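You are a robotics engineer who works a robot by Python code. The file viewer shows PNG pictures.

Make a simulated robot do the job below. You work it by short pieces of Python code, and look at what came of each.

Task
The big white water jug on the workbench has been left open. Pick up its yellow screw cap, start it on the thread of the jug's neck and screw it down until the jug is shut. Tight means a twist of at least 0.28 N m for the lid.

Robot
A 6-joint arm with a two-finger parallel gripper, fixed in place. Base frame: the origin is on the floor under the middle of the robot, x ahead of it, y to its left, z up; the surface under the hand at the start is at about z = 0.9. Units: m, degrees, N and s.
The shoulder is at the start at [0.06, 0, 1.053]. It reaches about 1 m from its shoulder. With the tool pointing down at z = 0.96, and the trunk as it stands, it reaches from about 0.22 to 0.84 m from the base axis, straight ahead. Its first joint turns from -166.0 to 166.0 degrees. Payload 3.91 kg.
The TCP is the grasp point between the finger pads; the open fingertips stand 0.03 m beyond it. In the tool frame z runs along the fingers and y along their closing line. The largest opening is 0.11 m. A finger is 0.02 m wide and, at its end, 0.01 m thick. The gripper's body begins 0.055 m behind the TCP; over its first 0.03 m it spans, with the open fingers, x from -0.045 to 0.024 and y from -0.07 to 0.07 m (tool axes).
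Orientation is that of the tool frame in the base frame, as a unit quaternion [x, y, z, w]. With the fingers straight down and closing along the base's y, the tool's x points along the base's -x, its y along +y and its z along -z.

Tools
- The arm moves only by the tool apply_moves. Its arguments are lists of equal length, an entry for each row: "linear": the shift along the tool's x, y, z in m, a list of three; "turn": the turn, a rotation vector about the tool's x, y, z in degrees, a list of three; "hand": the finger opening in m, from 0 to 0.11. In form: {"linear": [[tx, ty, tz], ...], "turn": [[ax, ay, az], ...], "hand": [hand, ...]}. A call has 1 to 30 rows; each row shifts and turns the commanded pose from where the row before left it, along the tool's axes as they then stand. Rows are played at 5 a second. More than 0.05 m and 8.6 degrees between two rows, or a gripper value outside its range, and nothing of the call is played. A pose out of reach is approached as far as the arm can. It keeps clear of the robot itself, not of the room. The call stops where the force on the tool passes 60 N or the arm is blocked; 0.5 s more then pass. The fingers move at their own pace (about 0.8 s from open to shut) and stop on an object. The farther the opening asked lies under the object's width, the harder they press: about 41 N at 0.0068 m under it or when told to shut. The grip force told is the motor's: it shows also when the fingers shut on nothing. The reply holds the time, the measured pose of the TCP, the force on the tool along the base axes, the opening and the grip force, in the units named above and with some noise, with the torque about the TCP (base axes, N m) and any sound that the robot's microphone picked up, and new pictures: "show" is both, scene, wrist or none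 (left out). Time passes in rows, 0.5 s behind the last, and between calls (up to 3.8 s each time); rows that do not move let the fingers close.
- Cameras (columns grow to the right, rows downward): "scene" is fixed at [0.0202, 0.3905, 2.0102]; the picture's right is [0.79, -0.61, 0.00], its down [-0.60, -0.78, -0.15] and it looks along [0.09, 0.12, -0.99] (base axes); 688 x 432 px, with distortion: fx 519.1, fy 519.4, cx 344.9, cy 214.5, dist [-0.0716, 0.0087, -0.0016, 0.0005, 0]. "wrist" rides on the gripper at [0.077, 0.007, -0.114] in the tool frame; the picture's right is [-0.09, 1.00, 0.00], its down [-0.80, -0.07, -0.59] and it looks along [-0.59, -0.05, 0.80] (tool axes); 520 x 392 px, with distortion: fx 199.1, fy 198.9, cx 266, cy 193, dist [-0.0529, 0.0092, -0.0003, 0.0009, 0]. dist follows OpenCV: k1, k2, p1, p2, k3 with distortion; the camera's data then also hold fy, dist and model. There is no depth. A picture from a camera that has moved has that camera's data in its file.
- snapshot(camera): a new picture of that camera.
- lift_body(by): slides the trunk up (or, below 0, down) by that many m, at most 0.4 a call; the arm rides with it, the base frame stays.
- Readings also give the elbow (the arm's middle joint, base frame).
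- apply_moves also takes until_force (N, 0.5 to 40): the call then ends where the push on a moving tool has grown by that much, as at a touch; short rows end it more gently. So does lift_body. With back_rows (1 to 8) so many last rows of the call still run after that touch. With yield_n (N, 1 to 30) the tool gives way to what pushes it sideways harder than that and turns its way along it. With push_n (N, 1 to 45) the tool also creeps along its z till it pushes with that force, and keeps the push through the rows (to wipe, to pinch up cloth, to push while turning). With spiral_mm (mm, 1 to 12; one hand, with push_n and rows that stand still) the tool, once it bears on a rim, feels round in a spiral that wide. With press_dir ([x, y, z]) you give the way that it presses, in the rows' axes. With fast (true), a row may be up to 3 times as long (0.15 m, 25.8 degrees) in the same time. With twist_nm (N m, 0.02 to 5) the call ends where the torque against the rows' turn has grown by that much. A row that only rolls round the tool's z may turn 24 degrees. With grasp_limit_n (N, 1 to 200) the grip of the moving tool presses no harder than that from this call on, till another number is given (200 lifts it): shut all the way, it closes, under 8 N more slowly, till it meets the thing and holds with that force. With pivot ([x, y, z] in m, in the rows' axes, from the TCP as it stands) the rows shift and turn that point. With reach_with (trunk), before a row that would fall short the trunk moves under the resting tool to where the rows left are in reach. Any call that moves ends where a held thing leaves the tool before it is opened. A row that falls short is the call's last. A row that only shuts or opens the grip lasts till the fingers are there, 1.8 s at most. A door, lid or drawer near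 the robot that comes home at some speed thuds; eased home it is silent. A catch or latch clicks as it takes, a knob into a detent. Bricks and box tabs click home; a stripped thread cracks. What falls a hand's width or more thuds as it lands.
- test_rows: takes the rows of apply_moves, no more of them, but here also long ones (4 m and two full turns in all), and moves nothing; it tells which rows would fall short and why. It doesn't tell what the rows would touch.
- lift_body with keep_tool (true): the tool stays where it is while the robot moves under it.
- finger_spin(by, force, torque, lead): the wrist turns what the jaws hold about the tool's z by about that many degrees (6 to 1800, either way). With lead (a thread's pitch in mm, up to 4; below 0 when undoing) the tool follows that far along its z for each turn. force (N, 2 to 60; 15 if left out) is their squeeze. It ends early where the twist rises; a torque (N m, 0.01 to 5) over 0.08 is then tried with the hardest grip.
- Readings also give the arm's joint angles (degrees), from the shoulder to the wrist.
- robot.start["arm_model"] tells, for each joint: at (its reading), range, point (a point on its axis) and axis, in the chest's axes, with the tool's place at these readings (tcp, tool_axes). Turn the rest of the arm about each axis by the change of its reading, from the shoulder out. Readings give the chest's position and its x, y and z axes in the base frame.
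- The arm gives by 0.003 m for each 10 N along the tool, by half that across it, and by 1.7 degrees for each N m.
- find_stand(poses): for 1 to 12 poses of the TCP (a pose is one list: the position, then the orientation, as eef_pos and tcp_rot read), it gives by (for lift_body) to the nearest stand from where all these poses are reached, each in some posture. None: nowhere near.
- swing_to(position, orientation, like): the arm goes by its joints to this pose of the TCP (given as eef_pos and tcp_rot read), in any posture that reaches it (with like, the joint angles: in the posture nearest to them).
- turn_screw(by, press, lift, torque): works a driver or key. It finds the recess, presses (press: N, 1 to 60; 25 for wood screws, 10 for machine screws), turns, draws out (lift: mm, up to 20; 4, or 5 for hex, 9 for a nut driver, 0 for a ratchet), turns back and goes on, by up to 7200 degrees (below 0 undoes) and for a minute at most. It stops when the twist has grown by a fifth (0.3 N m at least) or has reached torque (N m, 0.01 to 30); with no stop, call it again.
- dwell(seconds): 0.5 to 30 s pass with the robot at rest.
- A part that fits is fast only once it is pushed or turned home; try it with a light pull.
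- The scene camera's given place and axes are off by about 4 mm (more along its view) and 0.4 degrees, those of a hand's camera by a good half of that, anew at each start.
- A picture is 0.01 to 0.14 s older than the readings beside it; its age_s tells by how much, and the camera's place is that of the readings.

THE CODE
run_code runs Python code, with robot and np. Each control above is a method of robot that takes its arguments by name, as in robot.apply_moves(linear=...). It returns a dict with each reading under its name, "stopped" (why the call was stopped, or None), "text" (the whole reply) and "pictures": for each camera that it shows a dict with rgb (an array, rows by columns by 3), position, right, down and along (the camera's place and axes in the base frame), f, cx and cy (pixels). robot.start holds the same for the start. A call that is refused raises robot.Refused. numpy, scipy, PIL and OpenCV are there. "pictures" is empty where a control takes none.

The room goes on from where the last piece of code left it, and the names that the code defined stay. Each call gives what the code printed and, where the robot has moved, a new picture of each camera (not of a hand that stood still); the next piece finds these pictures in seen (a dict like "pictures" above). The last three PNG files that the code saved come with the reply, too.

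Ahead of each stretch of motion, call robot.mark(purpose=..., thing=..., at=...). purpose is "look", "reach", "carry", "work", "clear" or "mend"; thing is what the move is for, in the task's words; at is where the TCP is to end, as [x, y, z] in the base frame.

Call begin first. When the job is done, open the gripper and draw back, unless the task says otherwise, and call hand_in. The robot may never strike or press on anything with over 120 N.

Request:
begin()

```text
The code runs in /workdir/runs/start0.
time_s: 0.0
eef_pos: [0.0179, 0.3591, 1.3291]
tcp_rot: [0.0, 1.0, 0.0, 0.001]
force: [0.0, -0.3, -0.6]
ft_torque: [-0.01, -0.02, -0.02]
width: 0.1101
grasp_force: 0.0
joint angles: [-106.9, 5.8, 0.0, 68.7, 0.0, 105.5, 106.8]
elbow: [0.0618, -0.007, 1.4853]
trunk travel left (down, up): [-0.468, 0.072]
chest position: [-0.0007, 0.0006, 1.0537]
chest axes: [[1.0, 0.0, 0.0007], [0.0, 1.0, -0.0008], [-0.0007, 0.0008, 1.0]]
at 0 s; pictures: scene, wrist
```

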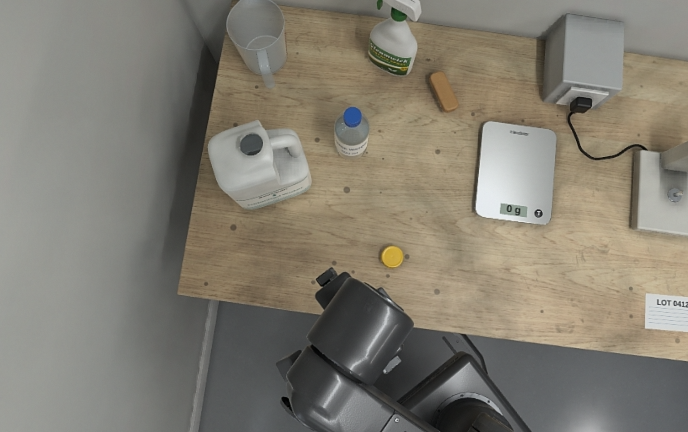

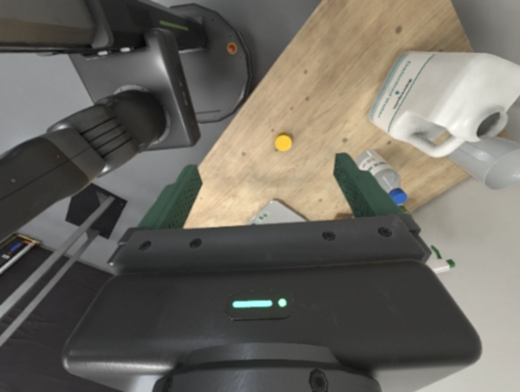

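```python
import cv2, os
from PIL import Image
s=robot.start
for k,v in s.items():
    if k!='pictures': print(k, v)
for c,p in s['pictures'].items():
    print(c,{k:(v if k!='rgb' else v.shape) for k,v in p.items()})
def crop(p,x0,y0,x1,y1,sc,name):
    im=p['rgb'][y0:y1,x0:x1]
    im=cv2.resize(im,None,fx=sc,fy=sc,interpolation=cv2.INTER_CUBIC)
    Image.fromarray(im).save(name)
P=s['pictures']
crop(P['scene'],190,90,430,290,5,'a.png')
crop(P['wrist'],250,30,520,230,4,'b.png')
print([m for m in dir(robot) if not m.startswith('_')])
```

```text
stopped None
text time_s: 0.0
eef_pos: [0.0179, 0.3591, 1.3291]
tcp_rot: [0.0, 1.0, 0.0, 0.001]
force: [0.0, -0.3, -0.6]
ft_torque: [-0.01, -0.02, -0.02]
width: 0.1101
grasp_force: 0.0
joint angles: [-106.9, 5.8, 0.0, 68.7, 0.0, 105.5, 106.8]
elbow: [0.0618, -0.007, 1.4853]
trunk travel left (down, up): [-0.468, 0.072]
chest position: [-0.0007, 0.0006, 1.0537]
chest axes: [[1.0, 0.0, 0.0007], [0.0, 1.0, -0.0008], [-0.0007, 0.0008, 1.0]]
time_s 0.0
eef_pos [0.0179, 0.3591, 1.3291]
tcp_rot [0.0, 1.0, 0.0, 0.001]
force [0.0, -0.3, -0.6]
ft_torque [-0.01, -0.02, -0.02]
width 0.1101
grasp_force 0.0
joint angles [-106.9, 5.8, 0.0, 68.7, 0.0, 105.5, 106.8]
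elbow [0.0618, -0.007, 1.4853]
trunk travel left (down, up) [-0.468, 0.072]
chest position [-0.0007, 0.0006, 1.0537]
chest axes [[1.0, 0.0, 0.0007], [0.0, 1.0, -0.0008], [-0.0007, 0.0008, 1.0]]
arm_model {'at': [-106.89, 5.81, 0.0, 68.7, -0.01, 105.48, 106.83], 'range': [[-164.0, 164.0], [-84.0, 118.0], [0.0, 0.0], [2.0, 152.0], [-164.0, 164.0], [-115.0, 115.0], [-172.0, 172.0]], 'point': [[0.0606, -0.0007, -0.1799], [0.0607, -0.0009, 0.0001], [0.057, 0.0115, 0.1284], [0.0628, -0.0072, 0.4329], [0.0267, 0.1118, 0.4156], [0.0205, 0.3564, 0.4812], [0.0204, 0.3565, 0.4112]], 'axis': [[-0.0007, 0.0008, -1.0], [-0.9568, -0.2906, 0.0004], [0.0, 0.0, 0.0], [-0.9568, -0.2906, 0.0004], [-0.2799, 0.9219, 0.268], [-0.9569, -0.2905, 0.0002], [-0.0005, 0.001, -1.0]], 'slides': [False, False, False, False, False, False, False], 'tcp': [0.0204, 0.3566, 0.2762], 'tool_axes': [[-1.0, -0.001, 0.0005], [-0.001, 1.0, 0.001], [-0.0005, 0.001, -1.0]]}
scene {'position': array([0.0202, 0.3905, 2.0102]), 'right': array([ 0.7912, -0.6116,  0.    ]), 'down': array([-0.6047, -0.7823, -0.1496]), 'along': array([ 0.0915,  0.1183, -0.9888]), 'f': 519.1, 'cx': 344.9, 'cy': 214.5, 'fy': 519.4, 'dist': array([-0.0716,  0.0087, -0.0016,  0.0005,  0.    ]), 'model': 'radial', 'age_s': 0.031, 'rgb': (432, 688, 3)}
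wrist {'position': array([-0.0598,  0.3662,  1.4422]), 'right': array([ 8.590e-02,  9.963e-01, -8.000e-04]), 'down': array([ 0.8003, -0.0685,  0.5956]), 'along': array([ 0.5933, -0.0518, -0.8033]), 'f': 199.1, 'cx': 266.0, 'cy': 193.0, 'fy': 198.9, 'dist': array([-0.0529,  0.0092, -0.0003,  0.0009,  0.    ]), 'model': 'radial', 'age_s': 0.042, 'rgb': (392, 520, 3)}
['Refused', 'start']
at 0 s; pictures: a.png, b.png
```

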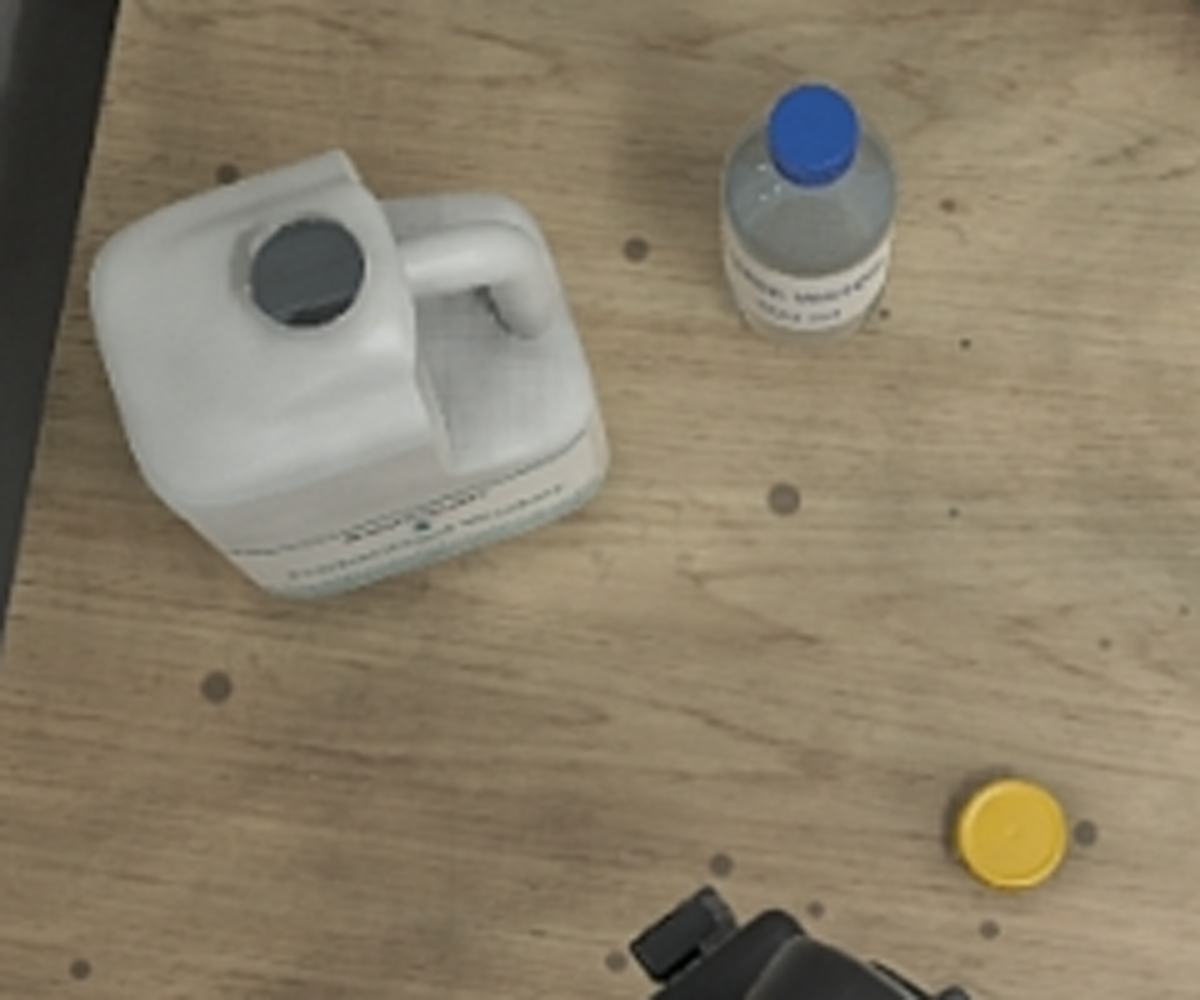

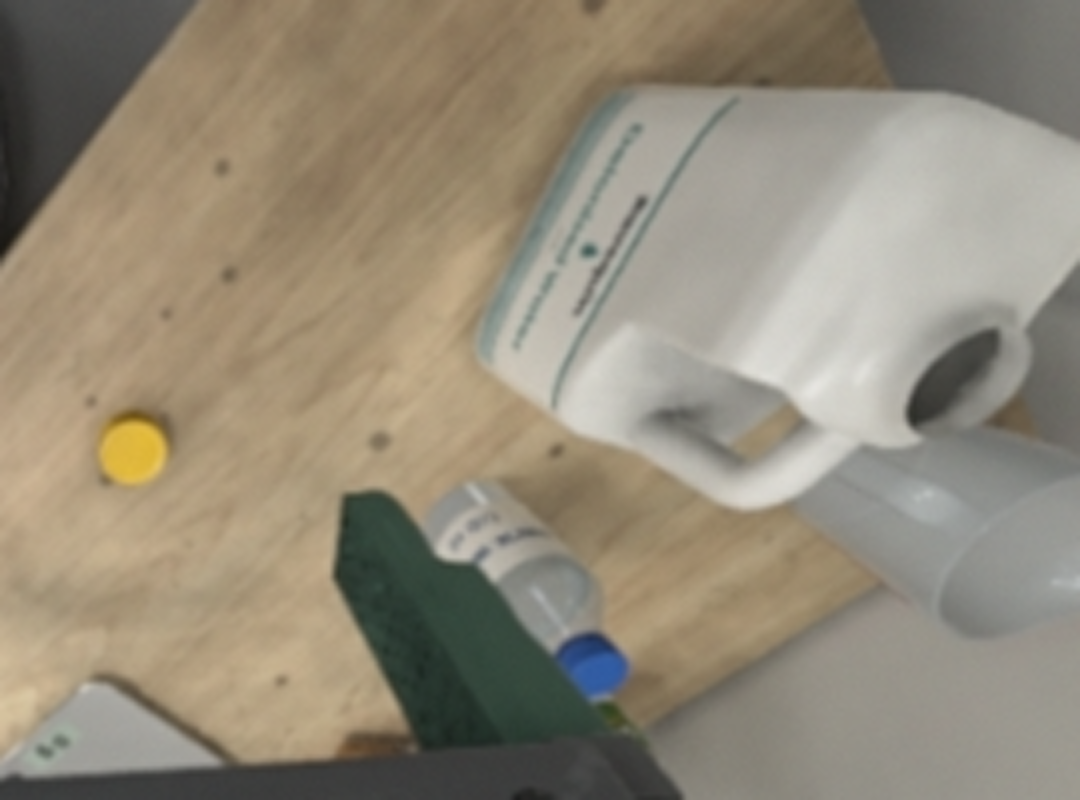

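```python
from scipy.spatial.transform import Rotation as Rot
from scipy.optimize import least_squares
np.set_printoptions(precision=4,suppress=True)
def Kd(p): return np.array([[p['f'],0,p['cx']],[0,p['fy'],p['cy']],[0,0,1.]]),np.array(p['dist'],float)
def Rc(p):
    M=np.array([p['right'],p['down'],p['along']]).T
    u,_,vt=np.linalg.svd(M); return u@vt
def ray(p,uv):
    K,d=Kd(p)
    n=cv2.undistortPointsIter(np.array(uv,float).reshape(-1,1,2),K,d,None,None,(3,100,1e-10)).reshape(-1,2)
    r=np.c_[n,np.ones(len(n))]@Rc(p).T
    return r/np.linalg.norm(r,axis=1,keepdims=True)
def proj(p,X):
    K,d=Kd(p)
    Xc=(np.array(X,float).reshape(-1,3)-p['position'])@Rc(p)
    return cv2.projectPoints(Xc,np.zeros(3),np.zeros(3),K,d)[0].reshape(-1,2)
def onz(p,uv,z):
    r=ray(p,uv); t=(z-p['position'][2])/r[:,2]
    return p['position']+r*t[:,None]
def tri(obs):
    A=np.zeros((3,3));b=np.zeros(3)
    for p,uv in obs:
        r=ray(p,uv)[0];M=np.eye(3)-np.outer(r,r);A+=M;b+=M@p['position']
    X=np.linalg.solve(A,b)
    return X,[proj(p,X)[0]-uv for p,uv in obs]
def avg(cam,n=6):
    ps=[robot.snapshot(camera=cam)['pictures'][cam] for i in range(n)]
    p=dict(ps[-1]); p['f32']=np.mean([q['rgb'].astype(np.float32) for q in ps],0); p['rgb']=p['f32'].round().astype(np.uint8)
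    for k in ['position','right','down','along']: p[k]=np.mean([q[k] for q in ps],0)
    return p
r=robot.snapshot(camera='scene'); print(r['text'])
S0=avg('scene',4);W0=avg('wrist',4)
print(robot.snapshot(camera='scene')['text'])
print(tri([(S0,(392,256.3)),(W0,(283,142.5))]))
print(tri([(S0,(251,144)),(W0,(492,125))]))
for a,b in [((346.5,189.3),(344.5,139.7)),((316.8,139.3),(388.8,142.3)),((233,227),(398,30.5)),((333.9,262.5),(305.2,71.3)),((387.5,275.5),(272.5,130))]:
    print(tri([(S0,a),(W0,b)]))
crop(S0,225,118,280,173,16,'a.png');crop(S0,372,236,412,276,20,'b.png');crop(W0,450,90,520,160,12,'c.png')
```

```text
taken
taken
(array([0.1402, 0.391 , 0.9612]), [array([-0.312 , -0.2783]), array([-0.3235,  0.0834])])
(array([0.0479, 0.6817, 1.1685]), [array([ 0.9614, -0.1827]), array([ 1.168 , -1.0162])])
(array([0.1561, 0.5589, 0.9334]), [array([0.5323, 0.1567]), array([ 0.3971, -0.2627])])
(array([0.1739, 0.6853, 0.9289]), [array([0.8892, 0.0933]), array([ 0.6344, -0.4957])])
(array([-0.078 ,  0.6422,  0.9267]), [array([ 2.1865, -0.9138]), array([ 1.3445, -2.9206])])
(array([0.0296, 0.4814, 0.6613]), [array([-7.5558,  0.1974]), array([-3.4729,  5.4643])])
(array([0.1102, 0.3663, 0.9482]), [array([-0.4019, -0.4174]), array([-0.4594,  0.0903])])
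at 0 s; pictures: a.png, b.png, c.png
```

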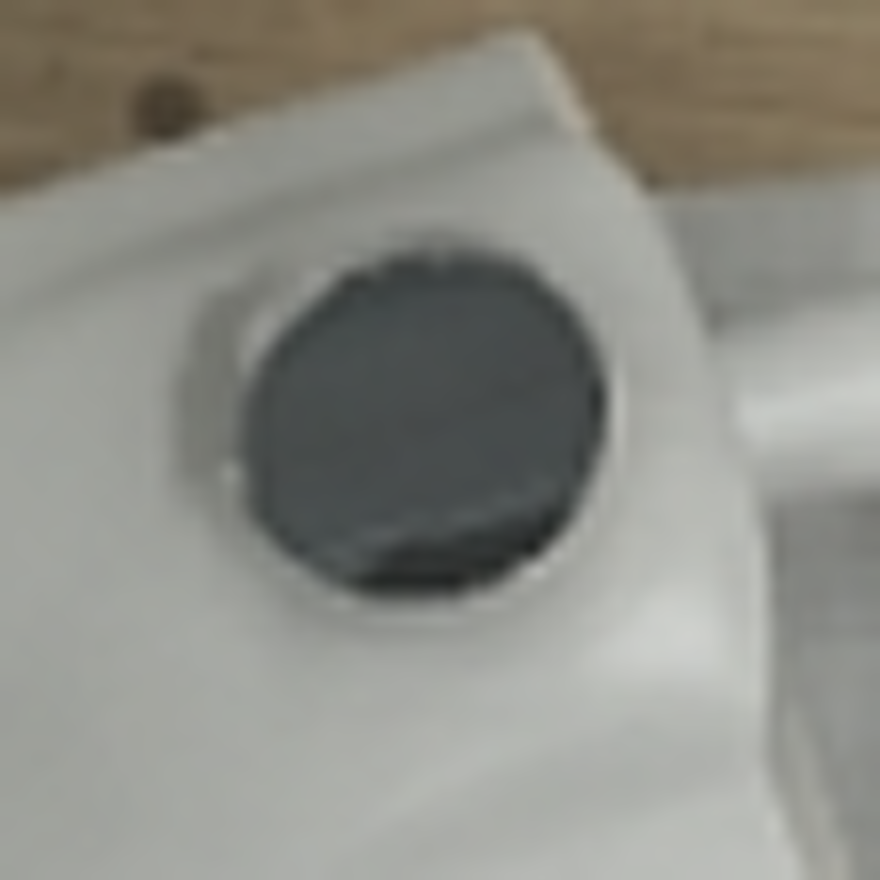

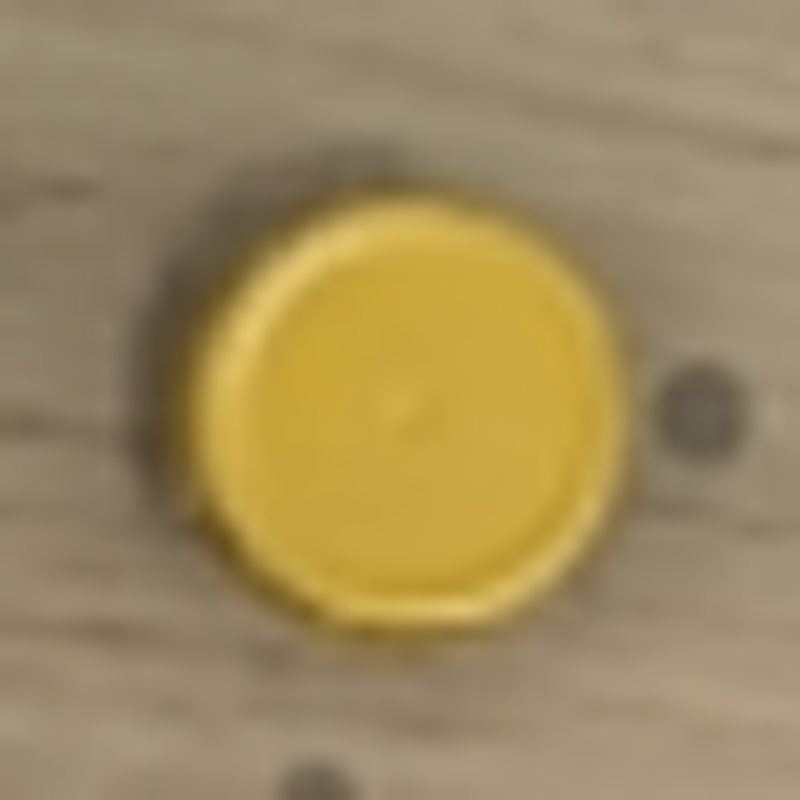

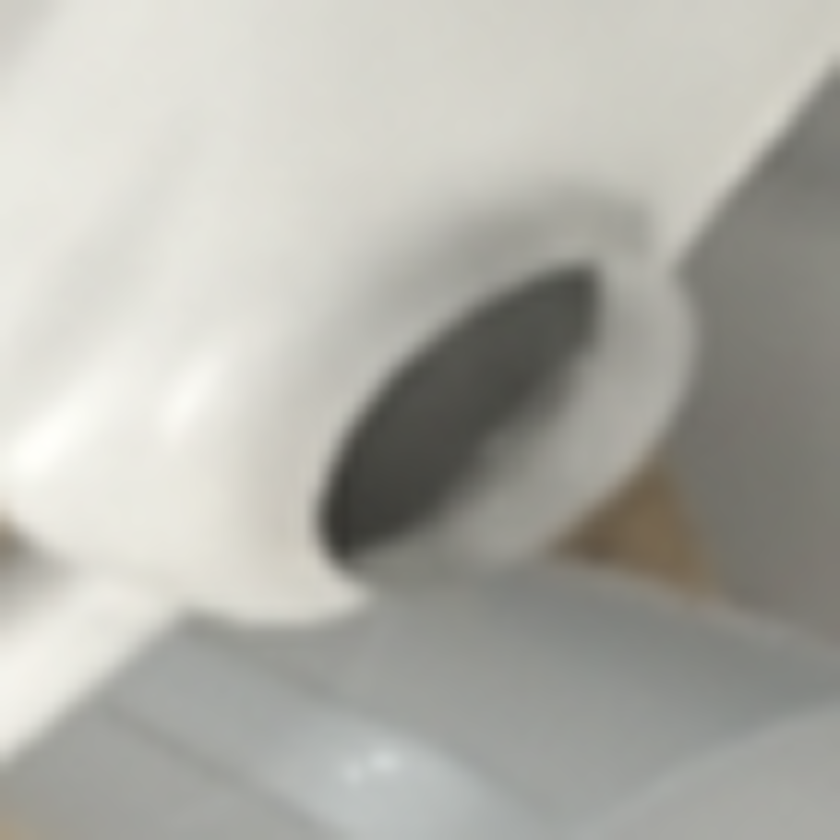

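```python
print('table edge',onz(S0,[(178,293),(203,150),(222,48)],0.92))
print('baseboard',onz(S0,[(210,302),(191,428)],0.08), onz(S0,[(218,302),(199,428)],0.0))
N=np.array([0.048,0.682])
def dl(A,B,N): 
    d=(B-A)[:2];d/=np.linalg.norm(d);v=N-A[:2];return d[0]*v[1]-d[1]*v[0]
E=onz(S0,[(178,293),(222,48)],0.92);print(dl(E[0],E[1],N))
E=onz(S0,[(191,428),(210,302)],0.08);print(dl(E[0],E[1],N))
Image.fromarray(cv2.resize(S0['rgb'],None,fx=2,fy=2,interpolation=cv2.INTER_CUBIC)).save('a.png')
Image.fromarray(cv2.resize(W0['rgb'],None,fx=2.5,fy=2.5,interpolation=cv2.INTER_CUBIC)).save('b.png')
R0=Rot.from_quat([0,1,0,0])
def Rpsi(psi): return R0*Rot.from_euler('z',psi,degrees=True)
def rows(p0,Ra,pts,Rs,hands):
    L=[];T=[];p=np.array(p0,float);R=Ra
    for q,Rq in zip(pts,Rs):
        L.append(R.inv().apply(np.array(q)-p).tolist());T.append((R.inv()*Rq).as_rotvec(degrees=True).tolist());p=np.array(q);R=Rq
    return dict(linear=L,turn=T,hand=[float(h) for h in hands])
def ease(n,a=0.25):
    t=(np.arange(n)+0.5)/n; v=np.minimum(1,np.minimum(t,1-t)/a); return np.cumsum(v)/v.sum()
p0=np.array(s['eef_pos']);p1=np.array([0.144,0.391,1.04])
u=ease(20,0.2)
A=rows(p0,Rot.from_quat(s['tcp_rot']),[p0+(p1-p0)*np.array([1-(1-x)**1.6,1-(1-x)**1.6,x]) for x in u],[Rpsi(-130*x) for x in u],[0.11-0.035*min(1,x*1.2) for x in u])
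print(np.abs(A['turn']).max())
print(robot.test_rows(**A)['text'])
print(robot.find_stand(poses=[[0.144,0.391,0.94]+Rpsi(-130).as_quat().tolist(),[0.048,0.682,1.26]+Rpsi(-250).as_quat().tolist(),[0.048,0.682,1.18]+Rpsi(0).as_quat().tolist()])['text'])
```

```text
table edge [[-0.2577  0.6032  0.92  ]
 [-0.0368  0.8223  0.92  ]
 [ 0.1337  0.991   0.92  ]]
baseboard [[-0.3957  0.6676  0.08  ]
 [-0.7176  0.3445  0.08  ]] [[-0.3882  0.6602  0.    ]
 [-0.7238  0.3244  0.    ]]
-0.15922761340235586
-0.3040945754319135
8.12500000000001
every row is in reach
by: None
at 0 s; pictures: scene, wrist, a.png, b.png
```

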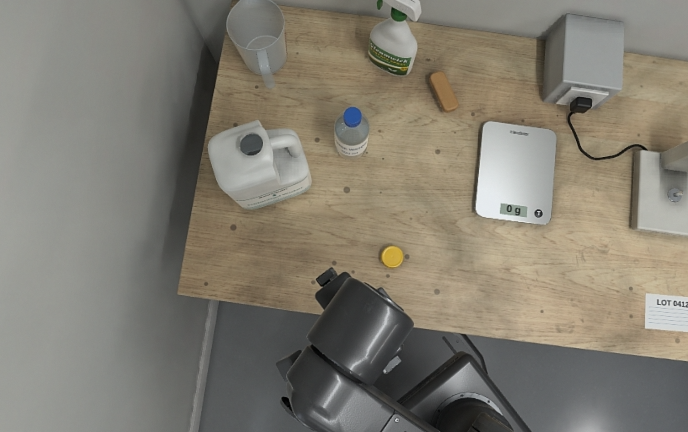

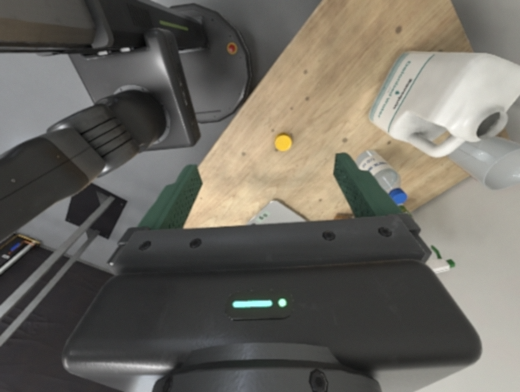

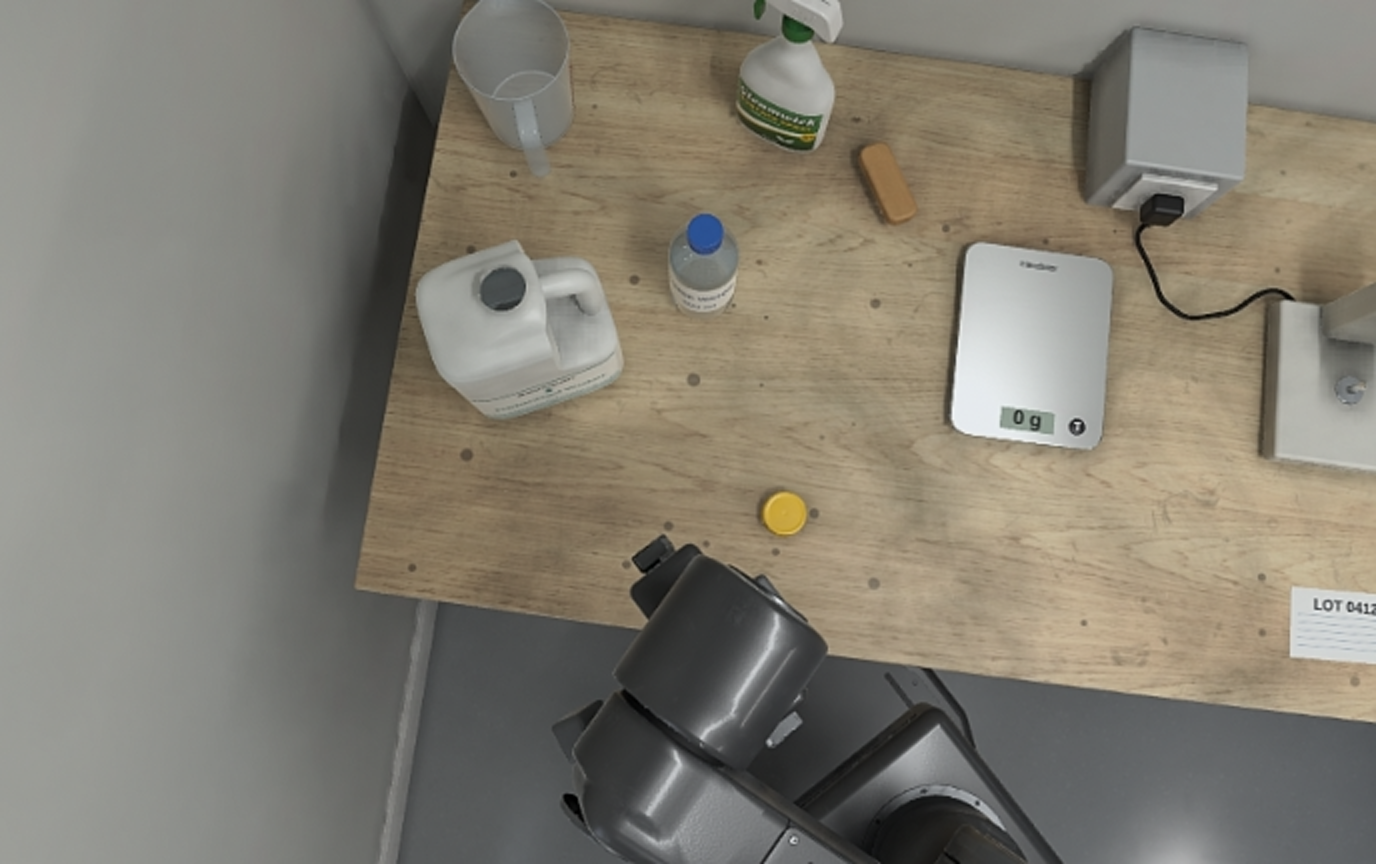

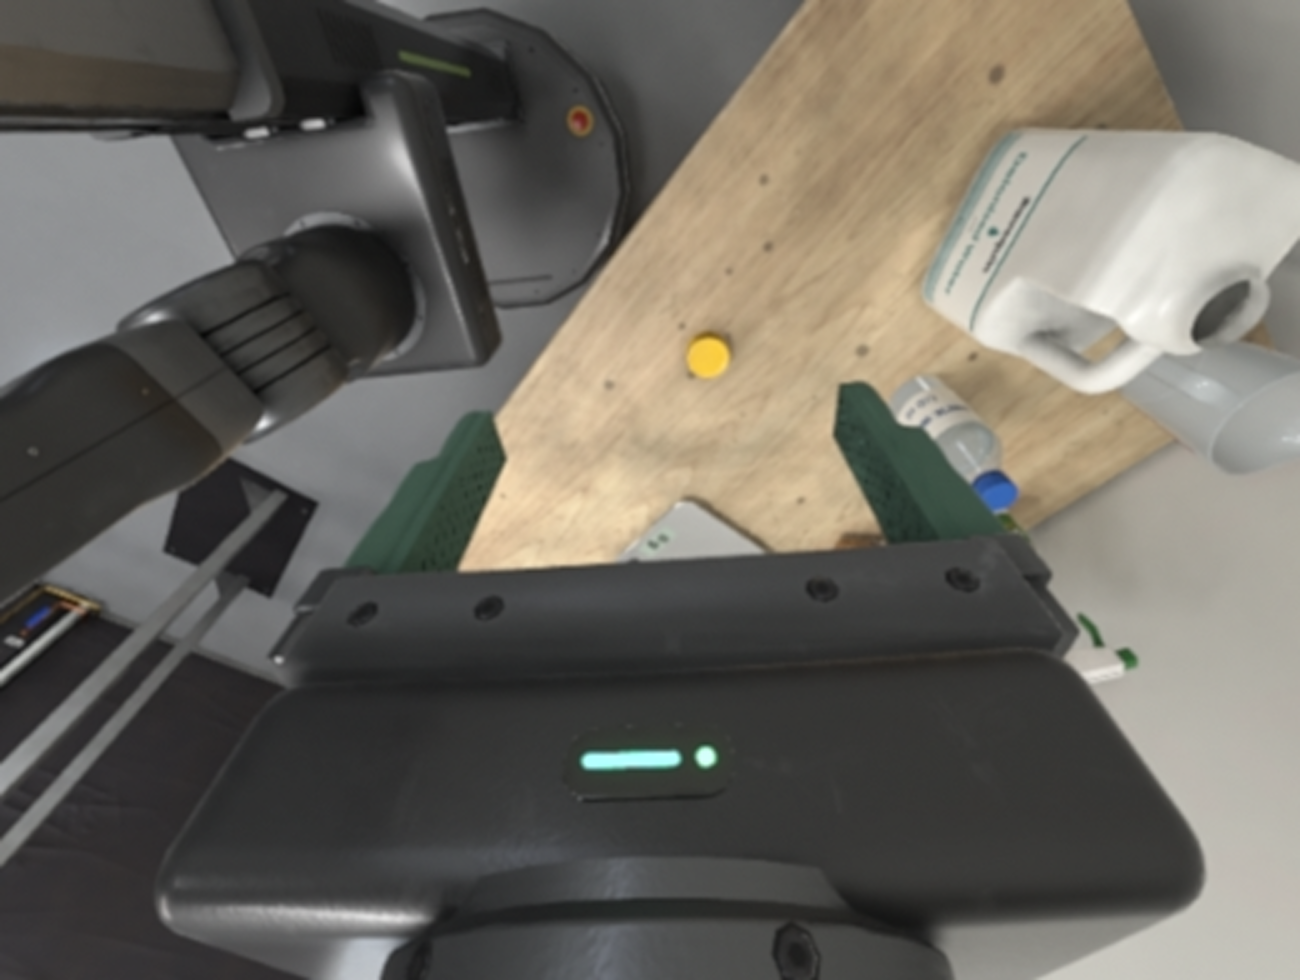

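```python
for pp,ps in [([0.144,0.391,0.94],-130),([0.048,0.682,1.26],-250),([0.048,0.682,1.22],-250),([0.048,0.682,1.18],-250),([0.048,0.682,1.18],0),([0.048,0.682,1.26],0)]:
    print(pp,ps,robot.find_stand(poses=[pp+Rpsi(ps).as_quat().tolist()])['text'])
B=rows(p0,R0,[[0.144,0.391,1.04],[0.144,0.391,0.94],[0.13,0.45,1.2],[0.048,0.682,1.26],[0.048,0.682,1.18],[0.048,0.682,1.18],[0.048,0.682,1.18]],[Rpsi(x) for x in [-130,-130,-190,-250,-250,-100,70]],[0.07]*7)
print(robot.test_rows(**B)['text'])
```

```text
[0.144, 0.391, 0.94] -130 by: 0.0
[0.048, 0.682, 1.26] -250 by: None
[0.048, 0.682, 1.22] -250 by: None
[0.048, 0.682, 1.18] -250 by: None
[0.048, 0.682, 1.18] 0 by: None
[0.048, 0.682, 1.26] 0 by: None
would fall short: row 4 (row 4: joint 5 at its end (1 is at the shoulder); short by 0.018 m and 4.0 degrees; another posture of the arm reaches the last pose; with reach_with the robot looks for a place from which the rows are in reach)
at 0 s; pictures: scene, wrist
```

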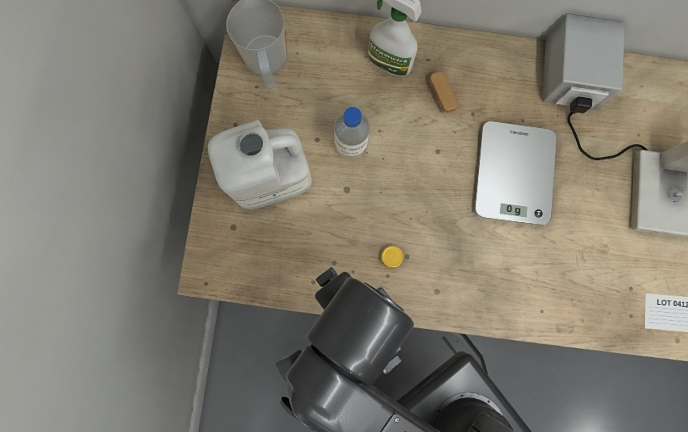

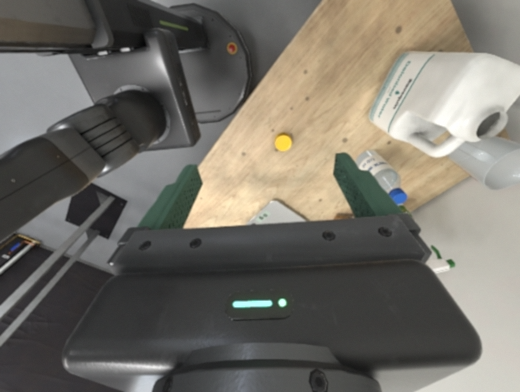

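```python
AM=s['arm_model'];CP=np.array(s['chest position']);CA=np.array(s['chest axes']).T
def fk(q,dz=0):
    R=np.eye(3);t=np.zeros(3)
    for i in range(7):
        a=np.array(AM['axis'][i])
        if np.linalg.norm(a)<.5: continue
        Ri=Rot.from_rotvec(a/np.linalg.norm(a)*np.radians(q[i]-AM['at'][i])).as_matrix();p=np.array(AM['point'][i])
        t=t+R@(p-Ri@p);R=R@Ri
    return CP+[0,0,dz]+CA@(R@np.array(AM['tcp'])+t),Rot.from_matrix(CA@R@np.array(AM['tool_axes']).T)
def ik(p,psi,dz):
    def f(x):
        q=np.insert(x,2,0);P_,R_=fk(q,dz);return np.r_[P_-p,(R_.inv()*Rpsi(psi)).as_rotvec()*.3]
    r=least_squares(f,[-90,30,50,0,100,psi+90]);return r.x.round(1),round(float(np.abs(r.fun).max()),5)
for dz in [0,0.04,0.07]:
    for z in [1.17,1.19,1.21,1.23,1.25,1.28,1.3]:
        print(dz,z,ik(np.array([0.048,0.682,z]),-250,dz))
    print('cap',ik(np.array([0.144,0.391,0.93]),-130,dz))
```

```text
0 1.17 (array([ -96.5,   53.7,   24.3,    0. ,  102. , -153.5]), 0.0)
0 1.19 (array([ -96.5,   54.1,   20.3,    0. ,  105.6, -153.5]), 0.0)
0 1.21 (array([ -96.5,   55. ,   15.5,    0. ,  109.6, -153.5]), 0.0)
0 1.23 (array([ -96.5,   56.4,    9.5,    0. ,  114.1, -153.5]), 0.0)
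0 1.25 (array([ -96.5,   58.9,    1.1,    0. ,  119.9, -153.5]), 0.0)
0 1.28 (array([ -96.5,   64.1,  -14.5,   -0. ,  129.7, -153.5]), 0.00523)
0 1.3 (array([ -96.6,   62.8,  -14.5,   -0.1,  130.1, -153.5]), 0.01196)
cap (array([-87.2,  33.6, 105.4,   0. ,  41. , -42.8]), 0.0)
0.04 1.17 (array([ -96.5,   53.6,   30.8,    0. ,   95.6, -153.5]), 0.0)
0.04 1.19 (array([ -96.5,   53.5,   27.8,    0. ,   98.7, -153.5]), 0.0)
0.04 1.21 (array([ -96.5,   53.7,   24.3,    0. ,  102. , -153.5]), 0.0)
0.04 1.23 (array([ -96.5,   54.1,   20.3,    0. ,  105.6, -153.5]), 0.0)
0.04 1.25 (array([ -96.5,   55. ,   15.5,    0. ,  109.6, -153.5]), 0.0)
0.04 1.28 (array([ -96.5,   57.4,    5.8,    0. ,  116.8, -153.5]), 0.0)
0.04 1.3 (array([ -96.5,   61.5,   -5.9,    0. ,  124.4, -153.5]), 0.0)
cap (array([-87.2,  38.9, 106.4,   0. ,  34.6, -42.8]), 0.0)
0.07 1.17 (array([ -96.5,   54. ,   34.8,    0. ,   91.2, -153.5]), 0.0)
0.07 1.19 (array([ -96.5,   53.6,   32.2,    0. ,   94.1, -153.5]), 0.0)
0.07 1.21 (array([ -96.5,   53.5,   29.3,    0. ,   97.2, -153.5]), 0.0)
0.07 1.23 (array([ -96.5,   53.6,   26.1,    0. ,  100.4, -153.5]), 0.0)
0.07 1.25 (array([ -96.5,   53.9,   22.3,    0. ,  103.8, -153.5]), 0.0)
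0.07 1.28 (array([ -96.5,   55. ,   15.5,    0. ,  109.6, -153.5]), 0.0)
0.07 1.3 (array([ -96.5,   56.4,    9.5,    0. ,  114.1, -153.5]), 0.0)
cap (array([-87.2,  43.2, 106.8,   0. ,  30.1, -42.8]), 0.0)
at 0 s; pictures: none, as the robot has not moved
```

```python
robot.mark(purpose='reach',thing='yellow screw cap',at=[0.144,0.391,0.95])
r=robot.apply_moves(**A); print(r['text'])
cmd_p=p1.copy();cmd_psi=-130
W1=avg('wrist',4);S1=avg('scene',2);r1=r
crop(W1,170,70,370,240,5,'a.png')
```

```text
time_s: 5.2
eef_pos: [0.1458, 0.3905, 1.0404]
tcp_rot: [0.906, -0.422, -0.001, 0.0]
force: [-0.2, 0.1, 0.3]
ft_torque: [0.0, 0.0, 0.02]
width: 0.0754
grasp_force: 0.0
joint angles: [-86.9, 21.1, 0.0, 99.8, 0.1, 59.0, -43.1]
elbow: [0.0645, 0.1097, 1.4695]
joints allow a turn about the tool's z of: [210.0, -130.0]
trunk travel left (down, up): [-0.468, 0.072]
chest position: [-0.0004, 0.001, 1.0537]
chest axes: [[1.0, 0.0, 0.0004], [0.0, 1.0, -0.0012], [-0.0004, 0.0012, 1.0]]
at 5 s; pictures: scene, wrist, a.png
```

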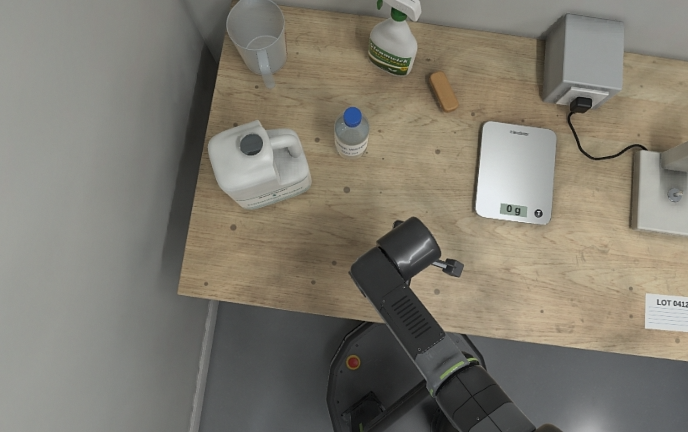

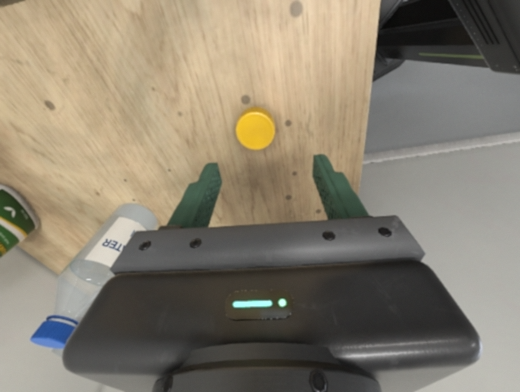

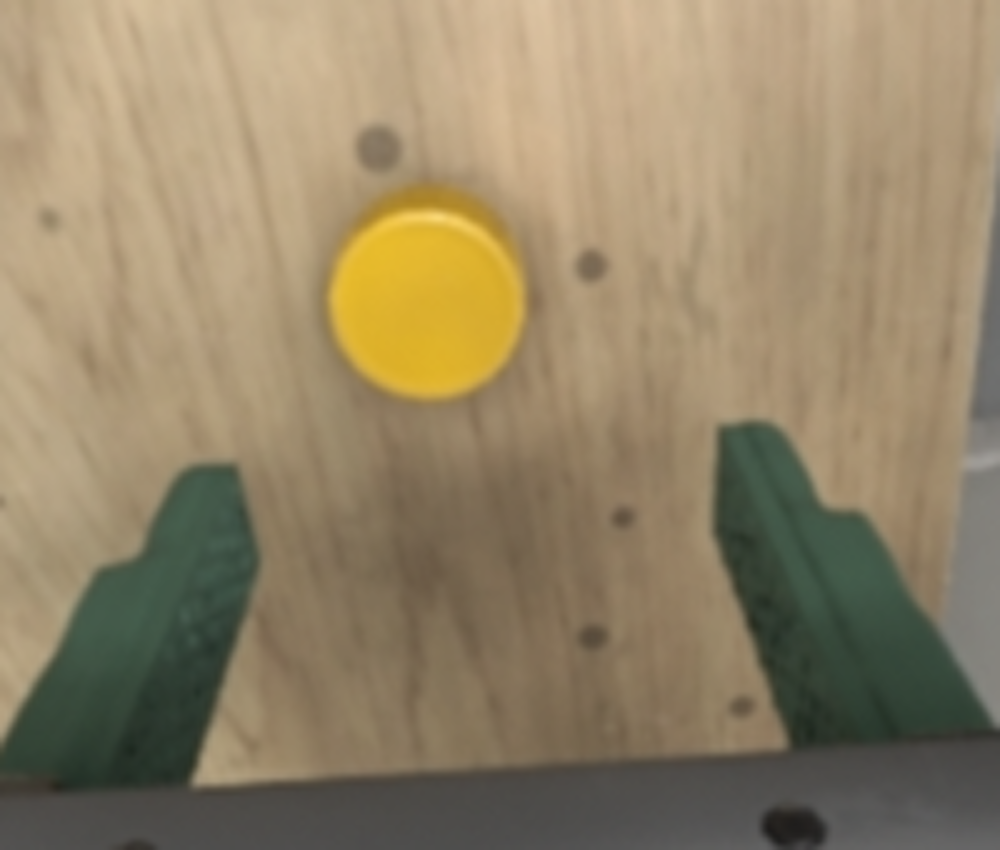

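```python
def spot(p,uv,rad=4):
    g=p['f32'].mean(2);u,v=uv
    x0,y0=int(round(u)),int(round(v))
    ys,xs=np.mgrid[max(0,y0-rad):y0+rad+1,x0-rad:x0+rad+1];z=g[ys,xs]
    def f(a): return (a[0]+a[5]*(xs-u)+a[6]*(ys-v)-a[1]/(1+np.exp((np.hypot(xs-a[2],ys-a[3])-a[4])/0.55))-z).ravel()
    q=least_squares(f,[z.max(),30,u,v,rad/2.2,0,0],loss='soft_l1',f_scale=4).x
    return q[2:4],q[1],q[4]
zt=0.905
cand=[(406.6,256.1),(387.5,275.5),(352.6,271.5),(333.9,262.5),(312.7,281.8),(346.5,189.3),(316.8,139.3),(233,227),(436.6,291),(437,151),(380.4,192),(410.6,218),(205.5,283.4),(379,130.5)]
for c in cand:
    X=onz(S0,c,zt);print(c,X,proj(W0,X).round(1),proj(W1,X).round(1))
print(tri([(S0,(392,256.3)),(W0,(283,142.5)),(W1,(255.2,130.3))]))
print(tri([(S0,(387.5,275.5)),(W1,(287.8,122.6))]))
```

```text
(406.6, 256.1) [[0.1717 0.3714 0.905 ]] [[274.9 145.9]] [[256.6  99.2]]
(387.5, 275.5) [[0.114  0.3641 0.905 ]] [[270.9 126.1]] [[298.7 122.5]]
(352.6, 271.5) [[0.0606 0.4161 0.905 ]] [[289.8 103.7]] [[303.6 173.3]]
(333.9, 262.5) [[0.0409 0.4555 0.905 ]] [[305.6  94.1]] [[296.5 197. ]]
(312.7, 281.8) [[-0.0195  0.4505  0.905 ]] [[304.   66.4]] [[325.9 211.4]]
(346.5, 189.3) [[0.159  0.5644 0.905 ]] [[343.4 136.4]] [[199.  207.3]]
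(316.8, 139.3) [[0.1759 0.6932 0.905 ]] [[387.8 139. ]] [[165.  244.2]]
(233, 227) [[-0.0849  0.6485  0.905 ]] [[397.6  24.2]] [[283.9 276.6]]
(436.6, 291) [[0.1758 0.2747 0.905 ]] [[241.7 149.9]] [[309.5   8.2]]
(437, 151) [[0.3691 0.5105 0.905 ]] [[319.  196.9]] [[ 60.2 104.5]]
(380.4, 192) [[0.2135 0.5147 0.905 ]] [[324.1 155.4]] [[178.  169.4]]
(410.6, 218) [[0.2297 0.4302 0.905 ]] [[295.5 162.4]] [[190.1 113. ]]
(205.5, 283.4) [[-0.2027  0.5868  0.905 ]] [[381.2 -55.1]] [[339.4 280. ]]
(379, 130.5) [[0.2969 0.6251 0.905 ]] [[356.5 176.7]] [[105.6 193.2]]
(array([0.1512, 0.3932, 0.9292]), [array([ 1.8045, -3.2259]), array([-0.1795, -0.7434]), array([5.0621, 0.7204])])
(array([0.1183, 0.3691, 0.8919]), [array([-0.3499, -2.9031]), array([ 4.5054, -1.9612])])
at 5 s; pictures: none, as the robot has not moved
```

```python
views={'S0':(S0,'s'),'S1':(S1,'s'),'W0':(W0,'w'),'W1':(W1,'w')}
raw={
 'a':[('S0',(406.6,256.1),3),('W1',(245.4,99.0),7)],
 'b':[('S0',(387.5,275.5),4),('W0',(272.3,130),3),('W1',(287.8,122.6),5)],
 'c':[('W0',(291.2,108),3),('W1',(294.2,173),4)],
 'd':[('S0',(333.9,262.5),4),('W0',(306.8,98.2),3),('W1',(288,197),5)],
 'e':[('S1',(312.7,281.8),4),('W0',(305.2,71.3),3),('W1',(318,210.7),4)],
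 'f':[('S0',(346.5,189.3),5),('W0',(344.3,139.7),4)],
 'g':[('S0',(316.8,139.3),5),('W0',(388.8,142.3),3)],
 'h':[('S0',(233,227),5),('W0',(398,29.5),5)],
 'i':[('S0',(436.6,291),5),('W0',(243.3,153.5),3),('W1',(295.5,8.5),10)],
 'j':[('S0',(437,151),5),('W0',(320,199.7),3),('W1',(49,104.5),8)],
 'k':[('S0',(380.4,192),3),('W1',(170,170),3)],
}
OBS=[]
for k,l in raw.items():
    for v,uv,rad in l:
        c,amp,rr=spot(views[v][0],uv,rad);print(k,v,uv,c.round(2),round(amp,1),round(rr,1))
        if np.linalg.norm(c-uv)<1.6: OBS.append((k,v,c))
# fingertips in the tool frame
def toolcam(p,r):
    Rt=Rot.from_quat(r['tcp_rot']).inv();q=dict(p)
    q['position']=Rt.apply(p['position']-np.array(r['eef_pos']))
    for k in ['right','down','along']: q[k]=Rt.apply(p[k])
    return q
for p,rr in [(W0,s),(W1,r1)]:
    T=toolcam(p,rr);print(T['position'],T['right'],T['down'],T['along'])
    w=rr['width']/2
    print(proj(T,[[.01,-w,.03],[.01,w,.03],[-.01,-w,.03],[-.01,w,.03]]))
crop(W1,195,145,345,205,9,'a.png')
```

```text
a S0 (406.6, 256.1) [403.8  257.21] 42.5 32.1
a W1 (245.4, 99.0) [249.01  98.98] 62.1 8.0
b S0 (387.5, 275.5) [387.27 275.59] 61.6 1.5
b W0 (272.3, 130) [272.28 129.95] 48.6 1.1
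b W1 (287.8, 122.6) [287.8  122.64] 49.8 3.1
c W0 (291.2, 108) [291.17 108.01] 38.4 1.2
c W1 (294.2, 173) [294.17 173.09] 39.2 2.0
d S0 (333.9, 262.5) [333.3  266.19] 71.6 5.8
d W0 (306.8, 98.2) [306.74  98.38] 45.5 1.8
d W1 (288, 197) [288.18 196.98] 36.4 2.6
e S1 (312.7, 281.8) [312.85 281.85] 42.9 1.8
e W0 (305.2, 71.3) [305.11  71.51] 44.3 1.9
e W1 (318, 210.7) [317.94 210.84] 42.2 2.1
f S0 (346.5, 189.3) [351.82 189.14] 35.9 28.0
f W0 (344.3, 139.7) [344.44 139.83] 52.3 2.4
g S0 (316.8, 139.3) [317.04 135.44] 42.4 6.2
g W0 (388.8, 142.3) [392.1  147.83] -8.9 27.8
h S0 (233, 227) [232.9  226.99] 44.6 3.0
h W0 (398, 29.5) [398.1   29.48] 44.1 3.2
i S0 (436.6, 291) [436.53 291.27] 43.6 2.8
i W0 (243.3, 153.5) [243.19 153.51] 49.7 1.9
i W1 (295.5, 8.5) [300.9    8.76] 61.0 11.5
j S0 (437, 151) [437.29 151.2 ] 59.0 2.3
j W0 (320, 199.7) [319.89 199.78] 54.3 1.3
j W1 (49, 104.5) [ 49.47 105.09] 53.8 4.2
k S0 (380.4, 192) [380.33 192.23] 1917512.0 -5.5
k W1 (170, 170) [168.94 169.73] 48.3 1.1
[ 0.0775  0.0071 -0.1133] [-0.0859  0.9963  0.001 ] [-0.8015 -0.0685 -0.594 ] [-0.5917 -0.0518  0.8045]
[[196.2471 159.6816]
 [335.4937 148.6801]
 [202.9287 180.5433]
 [332.7065 171.0414]]
[ 0.0781  0.0079 -0.1137] [-0.0895  0.9959  0.0015] [-0.8019 -0.0712 -0.5932] [-0.5907 -0.0544  0.805 ]
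[[217.0926 158.7819]
 [312.2035 150.9723]
 [222.4787 179.7744]
 [311.1327 173.036 ]]
at 5 s; pictures: a.png
```

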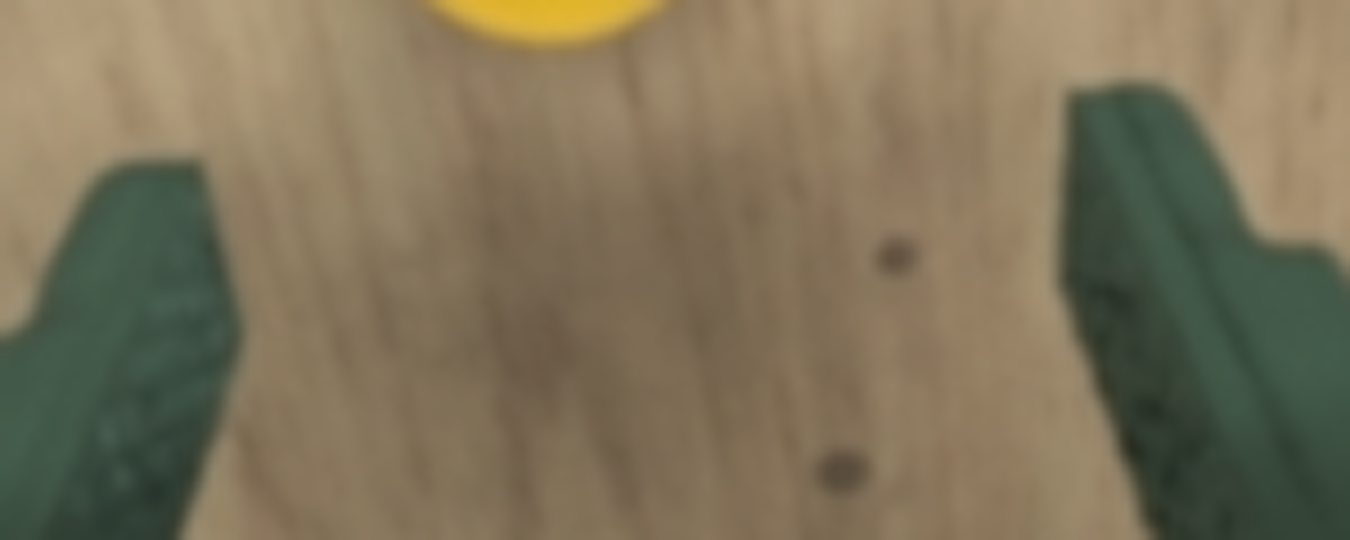

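```python
from scipy.ndimage import map_coordinates, gaussian_filter
def spot(p,uv,rad=4):
    g=p['f32'].mean(2);u,v=uv
    x0,y0=int(round(u)),int(round(v))
    ys,xs=np.mgrid[max(0,y0-rad):y0+rad+1,x0-rad:x0+rad+1];z=g[ys,xs]
    def f(a): return (a[0]+a[5]*(xs-u)+a[6]*(ys-v)-a[1]/(1+np.exp((np.hypot(xs-a[2],ys-a[3])-a[4])/0.55))-z).ravel()
    q=least_squares(f,[np.percentile(z,80),40,u,v,rad/2,0,0],bounds=([0,5,u-2,v-2,0.5,-9,-9],[255,120,u+2,v+2,rad,9,9])).x
    return q[2:4],q[1],q[4]
OBS=[]
for k,l in raw.items():
    for v,uv,rad in l:
        c,amp,rr=spot(views[v][0],uv,rad)
        if np.linalg.norm(c-uv)<1.6: OBS.append((k,v,c))
        else: print('drop',k,v,c)
FT=[(toolcam(W1,r1),[[.0095,-.0377,.03],[-.0095,-.0377,.03],[.0095,.0377,.03],[-.0095,.0377,.03]],np.array([(217.1,162.5),(221.5,181.7),(313.3,154.5),(312.3,176.0)]))]
def corr(p,d,e=None):
    q=dict(p);M=Rc(p);q['position']=p['position']+M@d[:3];M=M@Rot.from_rotvec(d[3:6]).as_matrix()
    if e is not None:
        q['position']=q['position']+e[:3];M=Rot.from_rotvec(e[3:]).as_matrix()@M
    q['right'],q['down'],q['along']=M.T;return q
def BA(extra=None,x_extra=[]):
    keys=sorted({o[0] for o in OBS});wv=[v for v in views if views[v][1]=='w']
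    X0=[]
    for k in keys:
        o=[o for o in OBS if o[0]==k][0];X0+=list(onz(views[o[1]][0],o[2],0.905)[0,:2])
    n0=13+6*len(wv);n1=n0+len(X0)
    x0=np.r_[np.zeros(12),0.905,np.zeros(6*len(wv)),X0,x_extra]
    def cams(x):
        return {v:(corr(p,x[:6]) if t=='s' else corr(p,x[6:12],x[13+6*wv.index(v):19+6*wv.index(v)])) for v,(p,t) in views.items()}
    def f(x):
        C=cams(x);res=[]
        for k,v,c in OBS:
            i=n0+2*keys.index(k);res+=list((proj(C[v],[x[i],x[i+1],x[12]])[0]-c)/0.25)
        res+=list(x[:6]/[.003,.003,.005,.005,.005,.005])+list(x[6:12]/[.0017,.0017,.003,.003,.003,.003])
        res+=list(x[13:n0]/np.tile([.0006]*3+[.0012]*3,len(wv)))
        for T,X,uv in FT: res+=list(((proj(corr(T,x[6:12]),X)-uv)/1.2).ravel())
        if extra: res+=list(extra(C,x[n1:]))
        return np.array(res)
    R_=least_squares(f,x0,loss='soft_l1',f_scale=2,x_scale=0.003);x=R_.x
    sd=np.sqrt(np.diag(np.linalg.inv(R_.jac.T@R_.jac)))
    print('scene',x[:6],'wrist',x[6:12],'table',x[12],sd[12],'rms',np.sqrt((R_.fun[:2*len(OBS)]**2).mean())*.25);print(x[13:n0].reshape(-1,6));print('extra',x[n1:],sd[n1:])
    return x,cams(x)
x,C=BA()
def yellow(p):
    f=p['f32'];return (f[...,0]+f[...,1])/2-f[...,2]
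def radial(img,c,r0,r1,angs,sign=-1):
    out=[];rs=np.arange(r0,r1,0.1)
    for a in np.radians(angs):
        v=map_coordinates(img,[c[1]+rs*np.sin(a),c[0]+rs*np.cos(a)],order=3);g=gaussian_filter(np.gradient(v),4)*sign;rr=rs[g.argmax()]
        out.append([c[0]+rr*np.cos(a),c[1]+rr*np.sin(a)])
    return np.array(out)
def circ(P):
    q=least_squares(lambda a:np.hypot(P[:,0]-a[0],P[:,1]-a[1])-a[2],[*P[:,:2].mean(0),0.02],loss='soft_l1',f_scale=.0005);return q.x,q.fun.std()
e1=radial(W1['f32'][...,0],(255.2,130.3),15,23,np.arange(0,360,8))
es=radial(S0['f32'][...,0],(392,256.3),8,14,np.arange(0,360,8))
eb=radial(yellow(W1),(255.2,130.3),20.5,27,np.arange(235,310,5))
for z in [0.91,0.915,0.92,0.925,0.93]:
    print(z,circ(onz(C['W1'],e1,z)),circ(onz(C['S0'],es,z)))
    c=circ(onz(C['W1'],e1,z))[0];print('   bottom r',np.linalg.norm(onz(C['W1'],eb,x[12])[:,:2]-c[:2],axis=1).mean())
crop(W1,225,95,285,155,14,'a.png')
```

```text
scene [ 0.0012 -0.002  -0.0048  0.0083  0.0019 -0.0034] wrist [-0.0002 -0.0023  0.0012  0.0015  0.0031  0.0015] table 0.8994857885736205 0.0017656671178165543 rms 0.05721564464462422
[[ 0.0001  0.0005 -0.0002  0.0007 -0.     -0.0001]
 [-0.0002 -0.0005  0.0001 -0.0004  0.0001  0.0004]]
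extra [] []
0.91 (array([0.1535, 0.4001, 0.0237]), np.float64(0.00022835680716914118)) (array([0.1566, 0.3963, 0.0226]), np.float64(0.0002745253421249259))
   bottom r 0.026065224727511556
0.915 (array([0.1543, 0.3985, 0.0232]), np.float64(0.00022357757040413457)) (array([0.1559, 0.3962, 0.0225]), np.float64(0.0002732829870886677))
   bottom r 0.024477971180827143
0.92 (array([0.1551, 0.3969, 0.0228]), np.float64(0.00021880113118874197)) (array([0.1553, 0.3962, 0.0224]), np.float64(0.00027204063689827916))
   bottom r 0.02291399854900009
0.925 (array([0.1558, 0.3954, 0.0223]), np.float64(0.00021402752371925952)) (array([0.1547, 0.3962, 0.0223]), np.float64(0.00027079828222219705))
   bottom r 0.021377909852726786
0.93 (array([0.1566, 0.3938, 0.0218]), np.float64(0.0002092567596652739)) (array([0.1541, 0.3962, 0.0222]), np.float64(0.0002695559487555744))
   bottom r 0.019875356266019214
at 5 s; pictures: a.png
```

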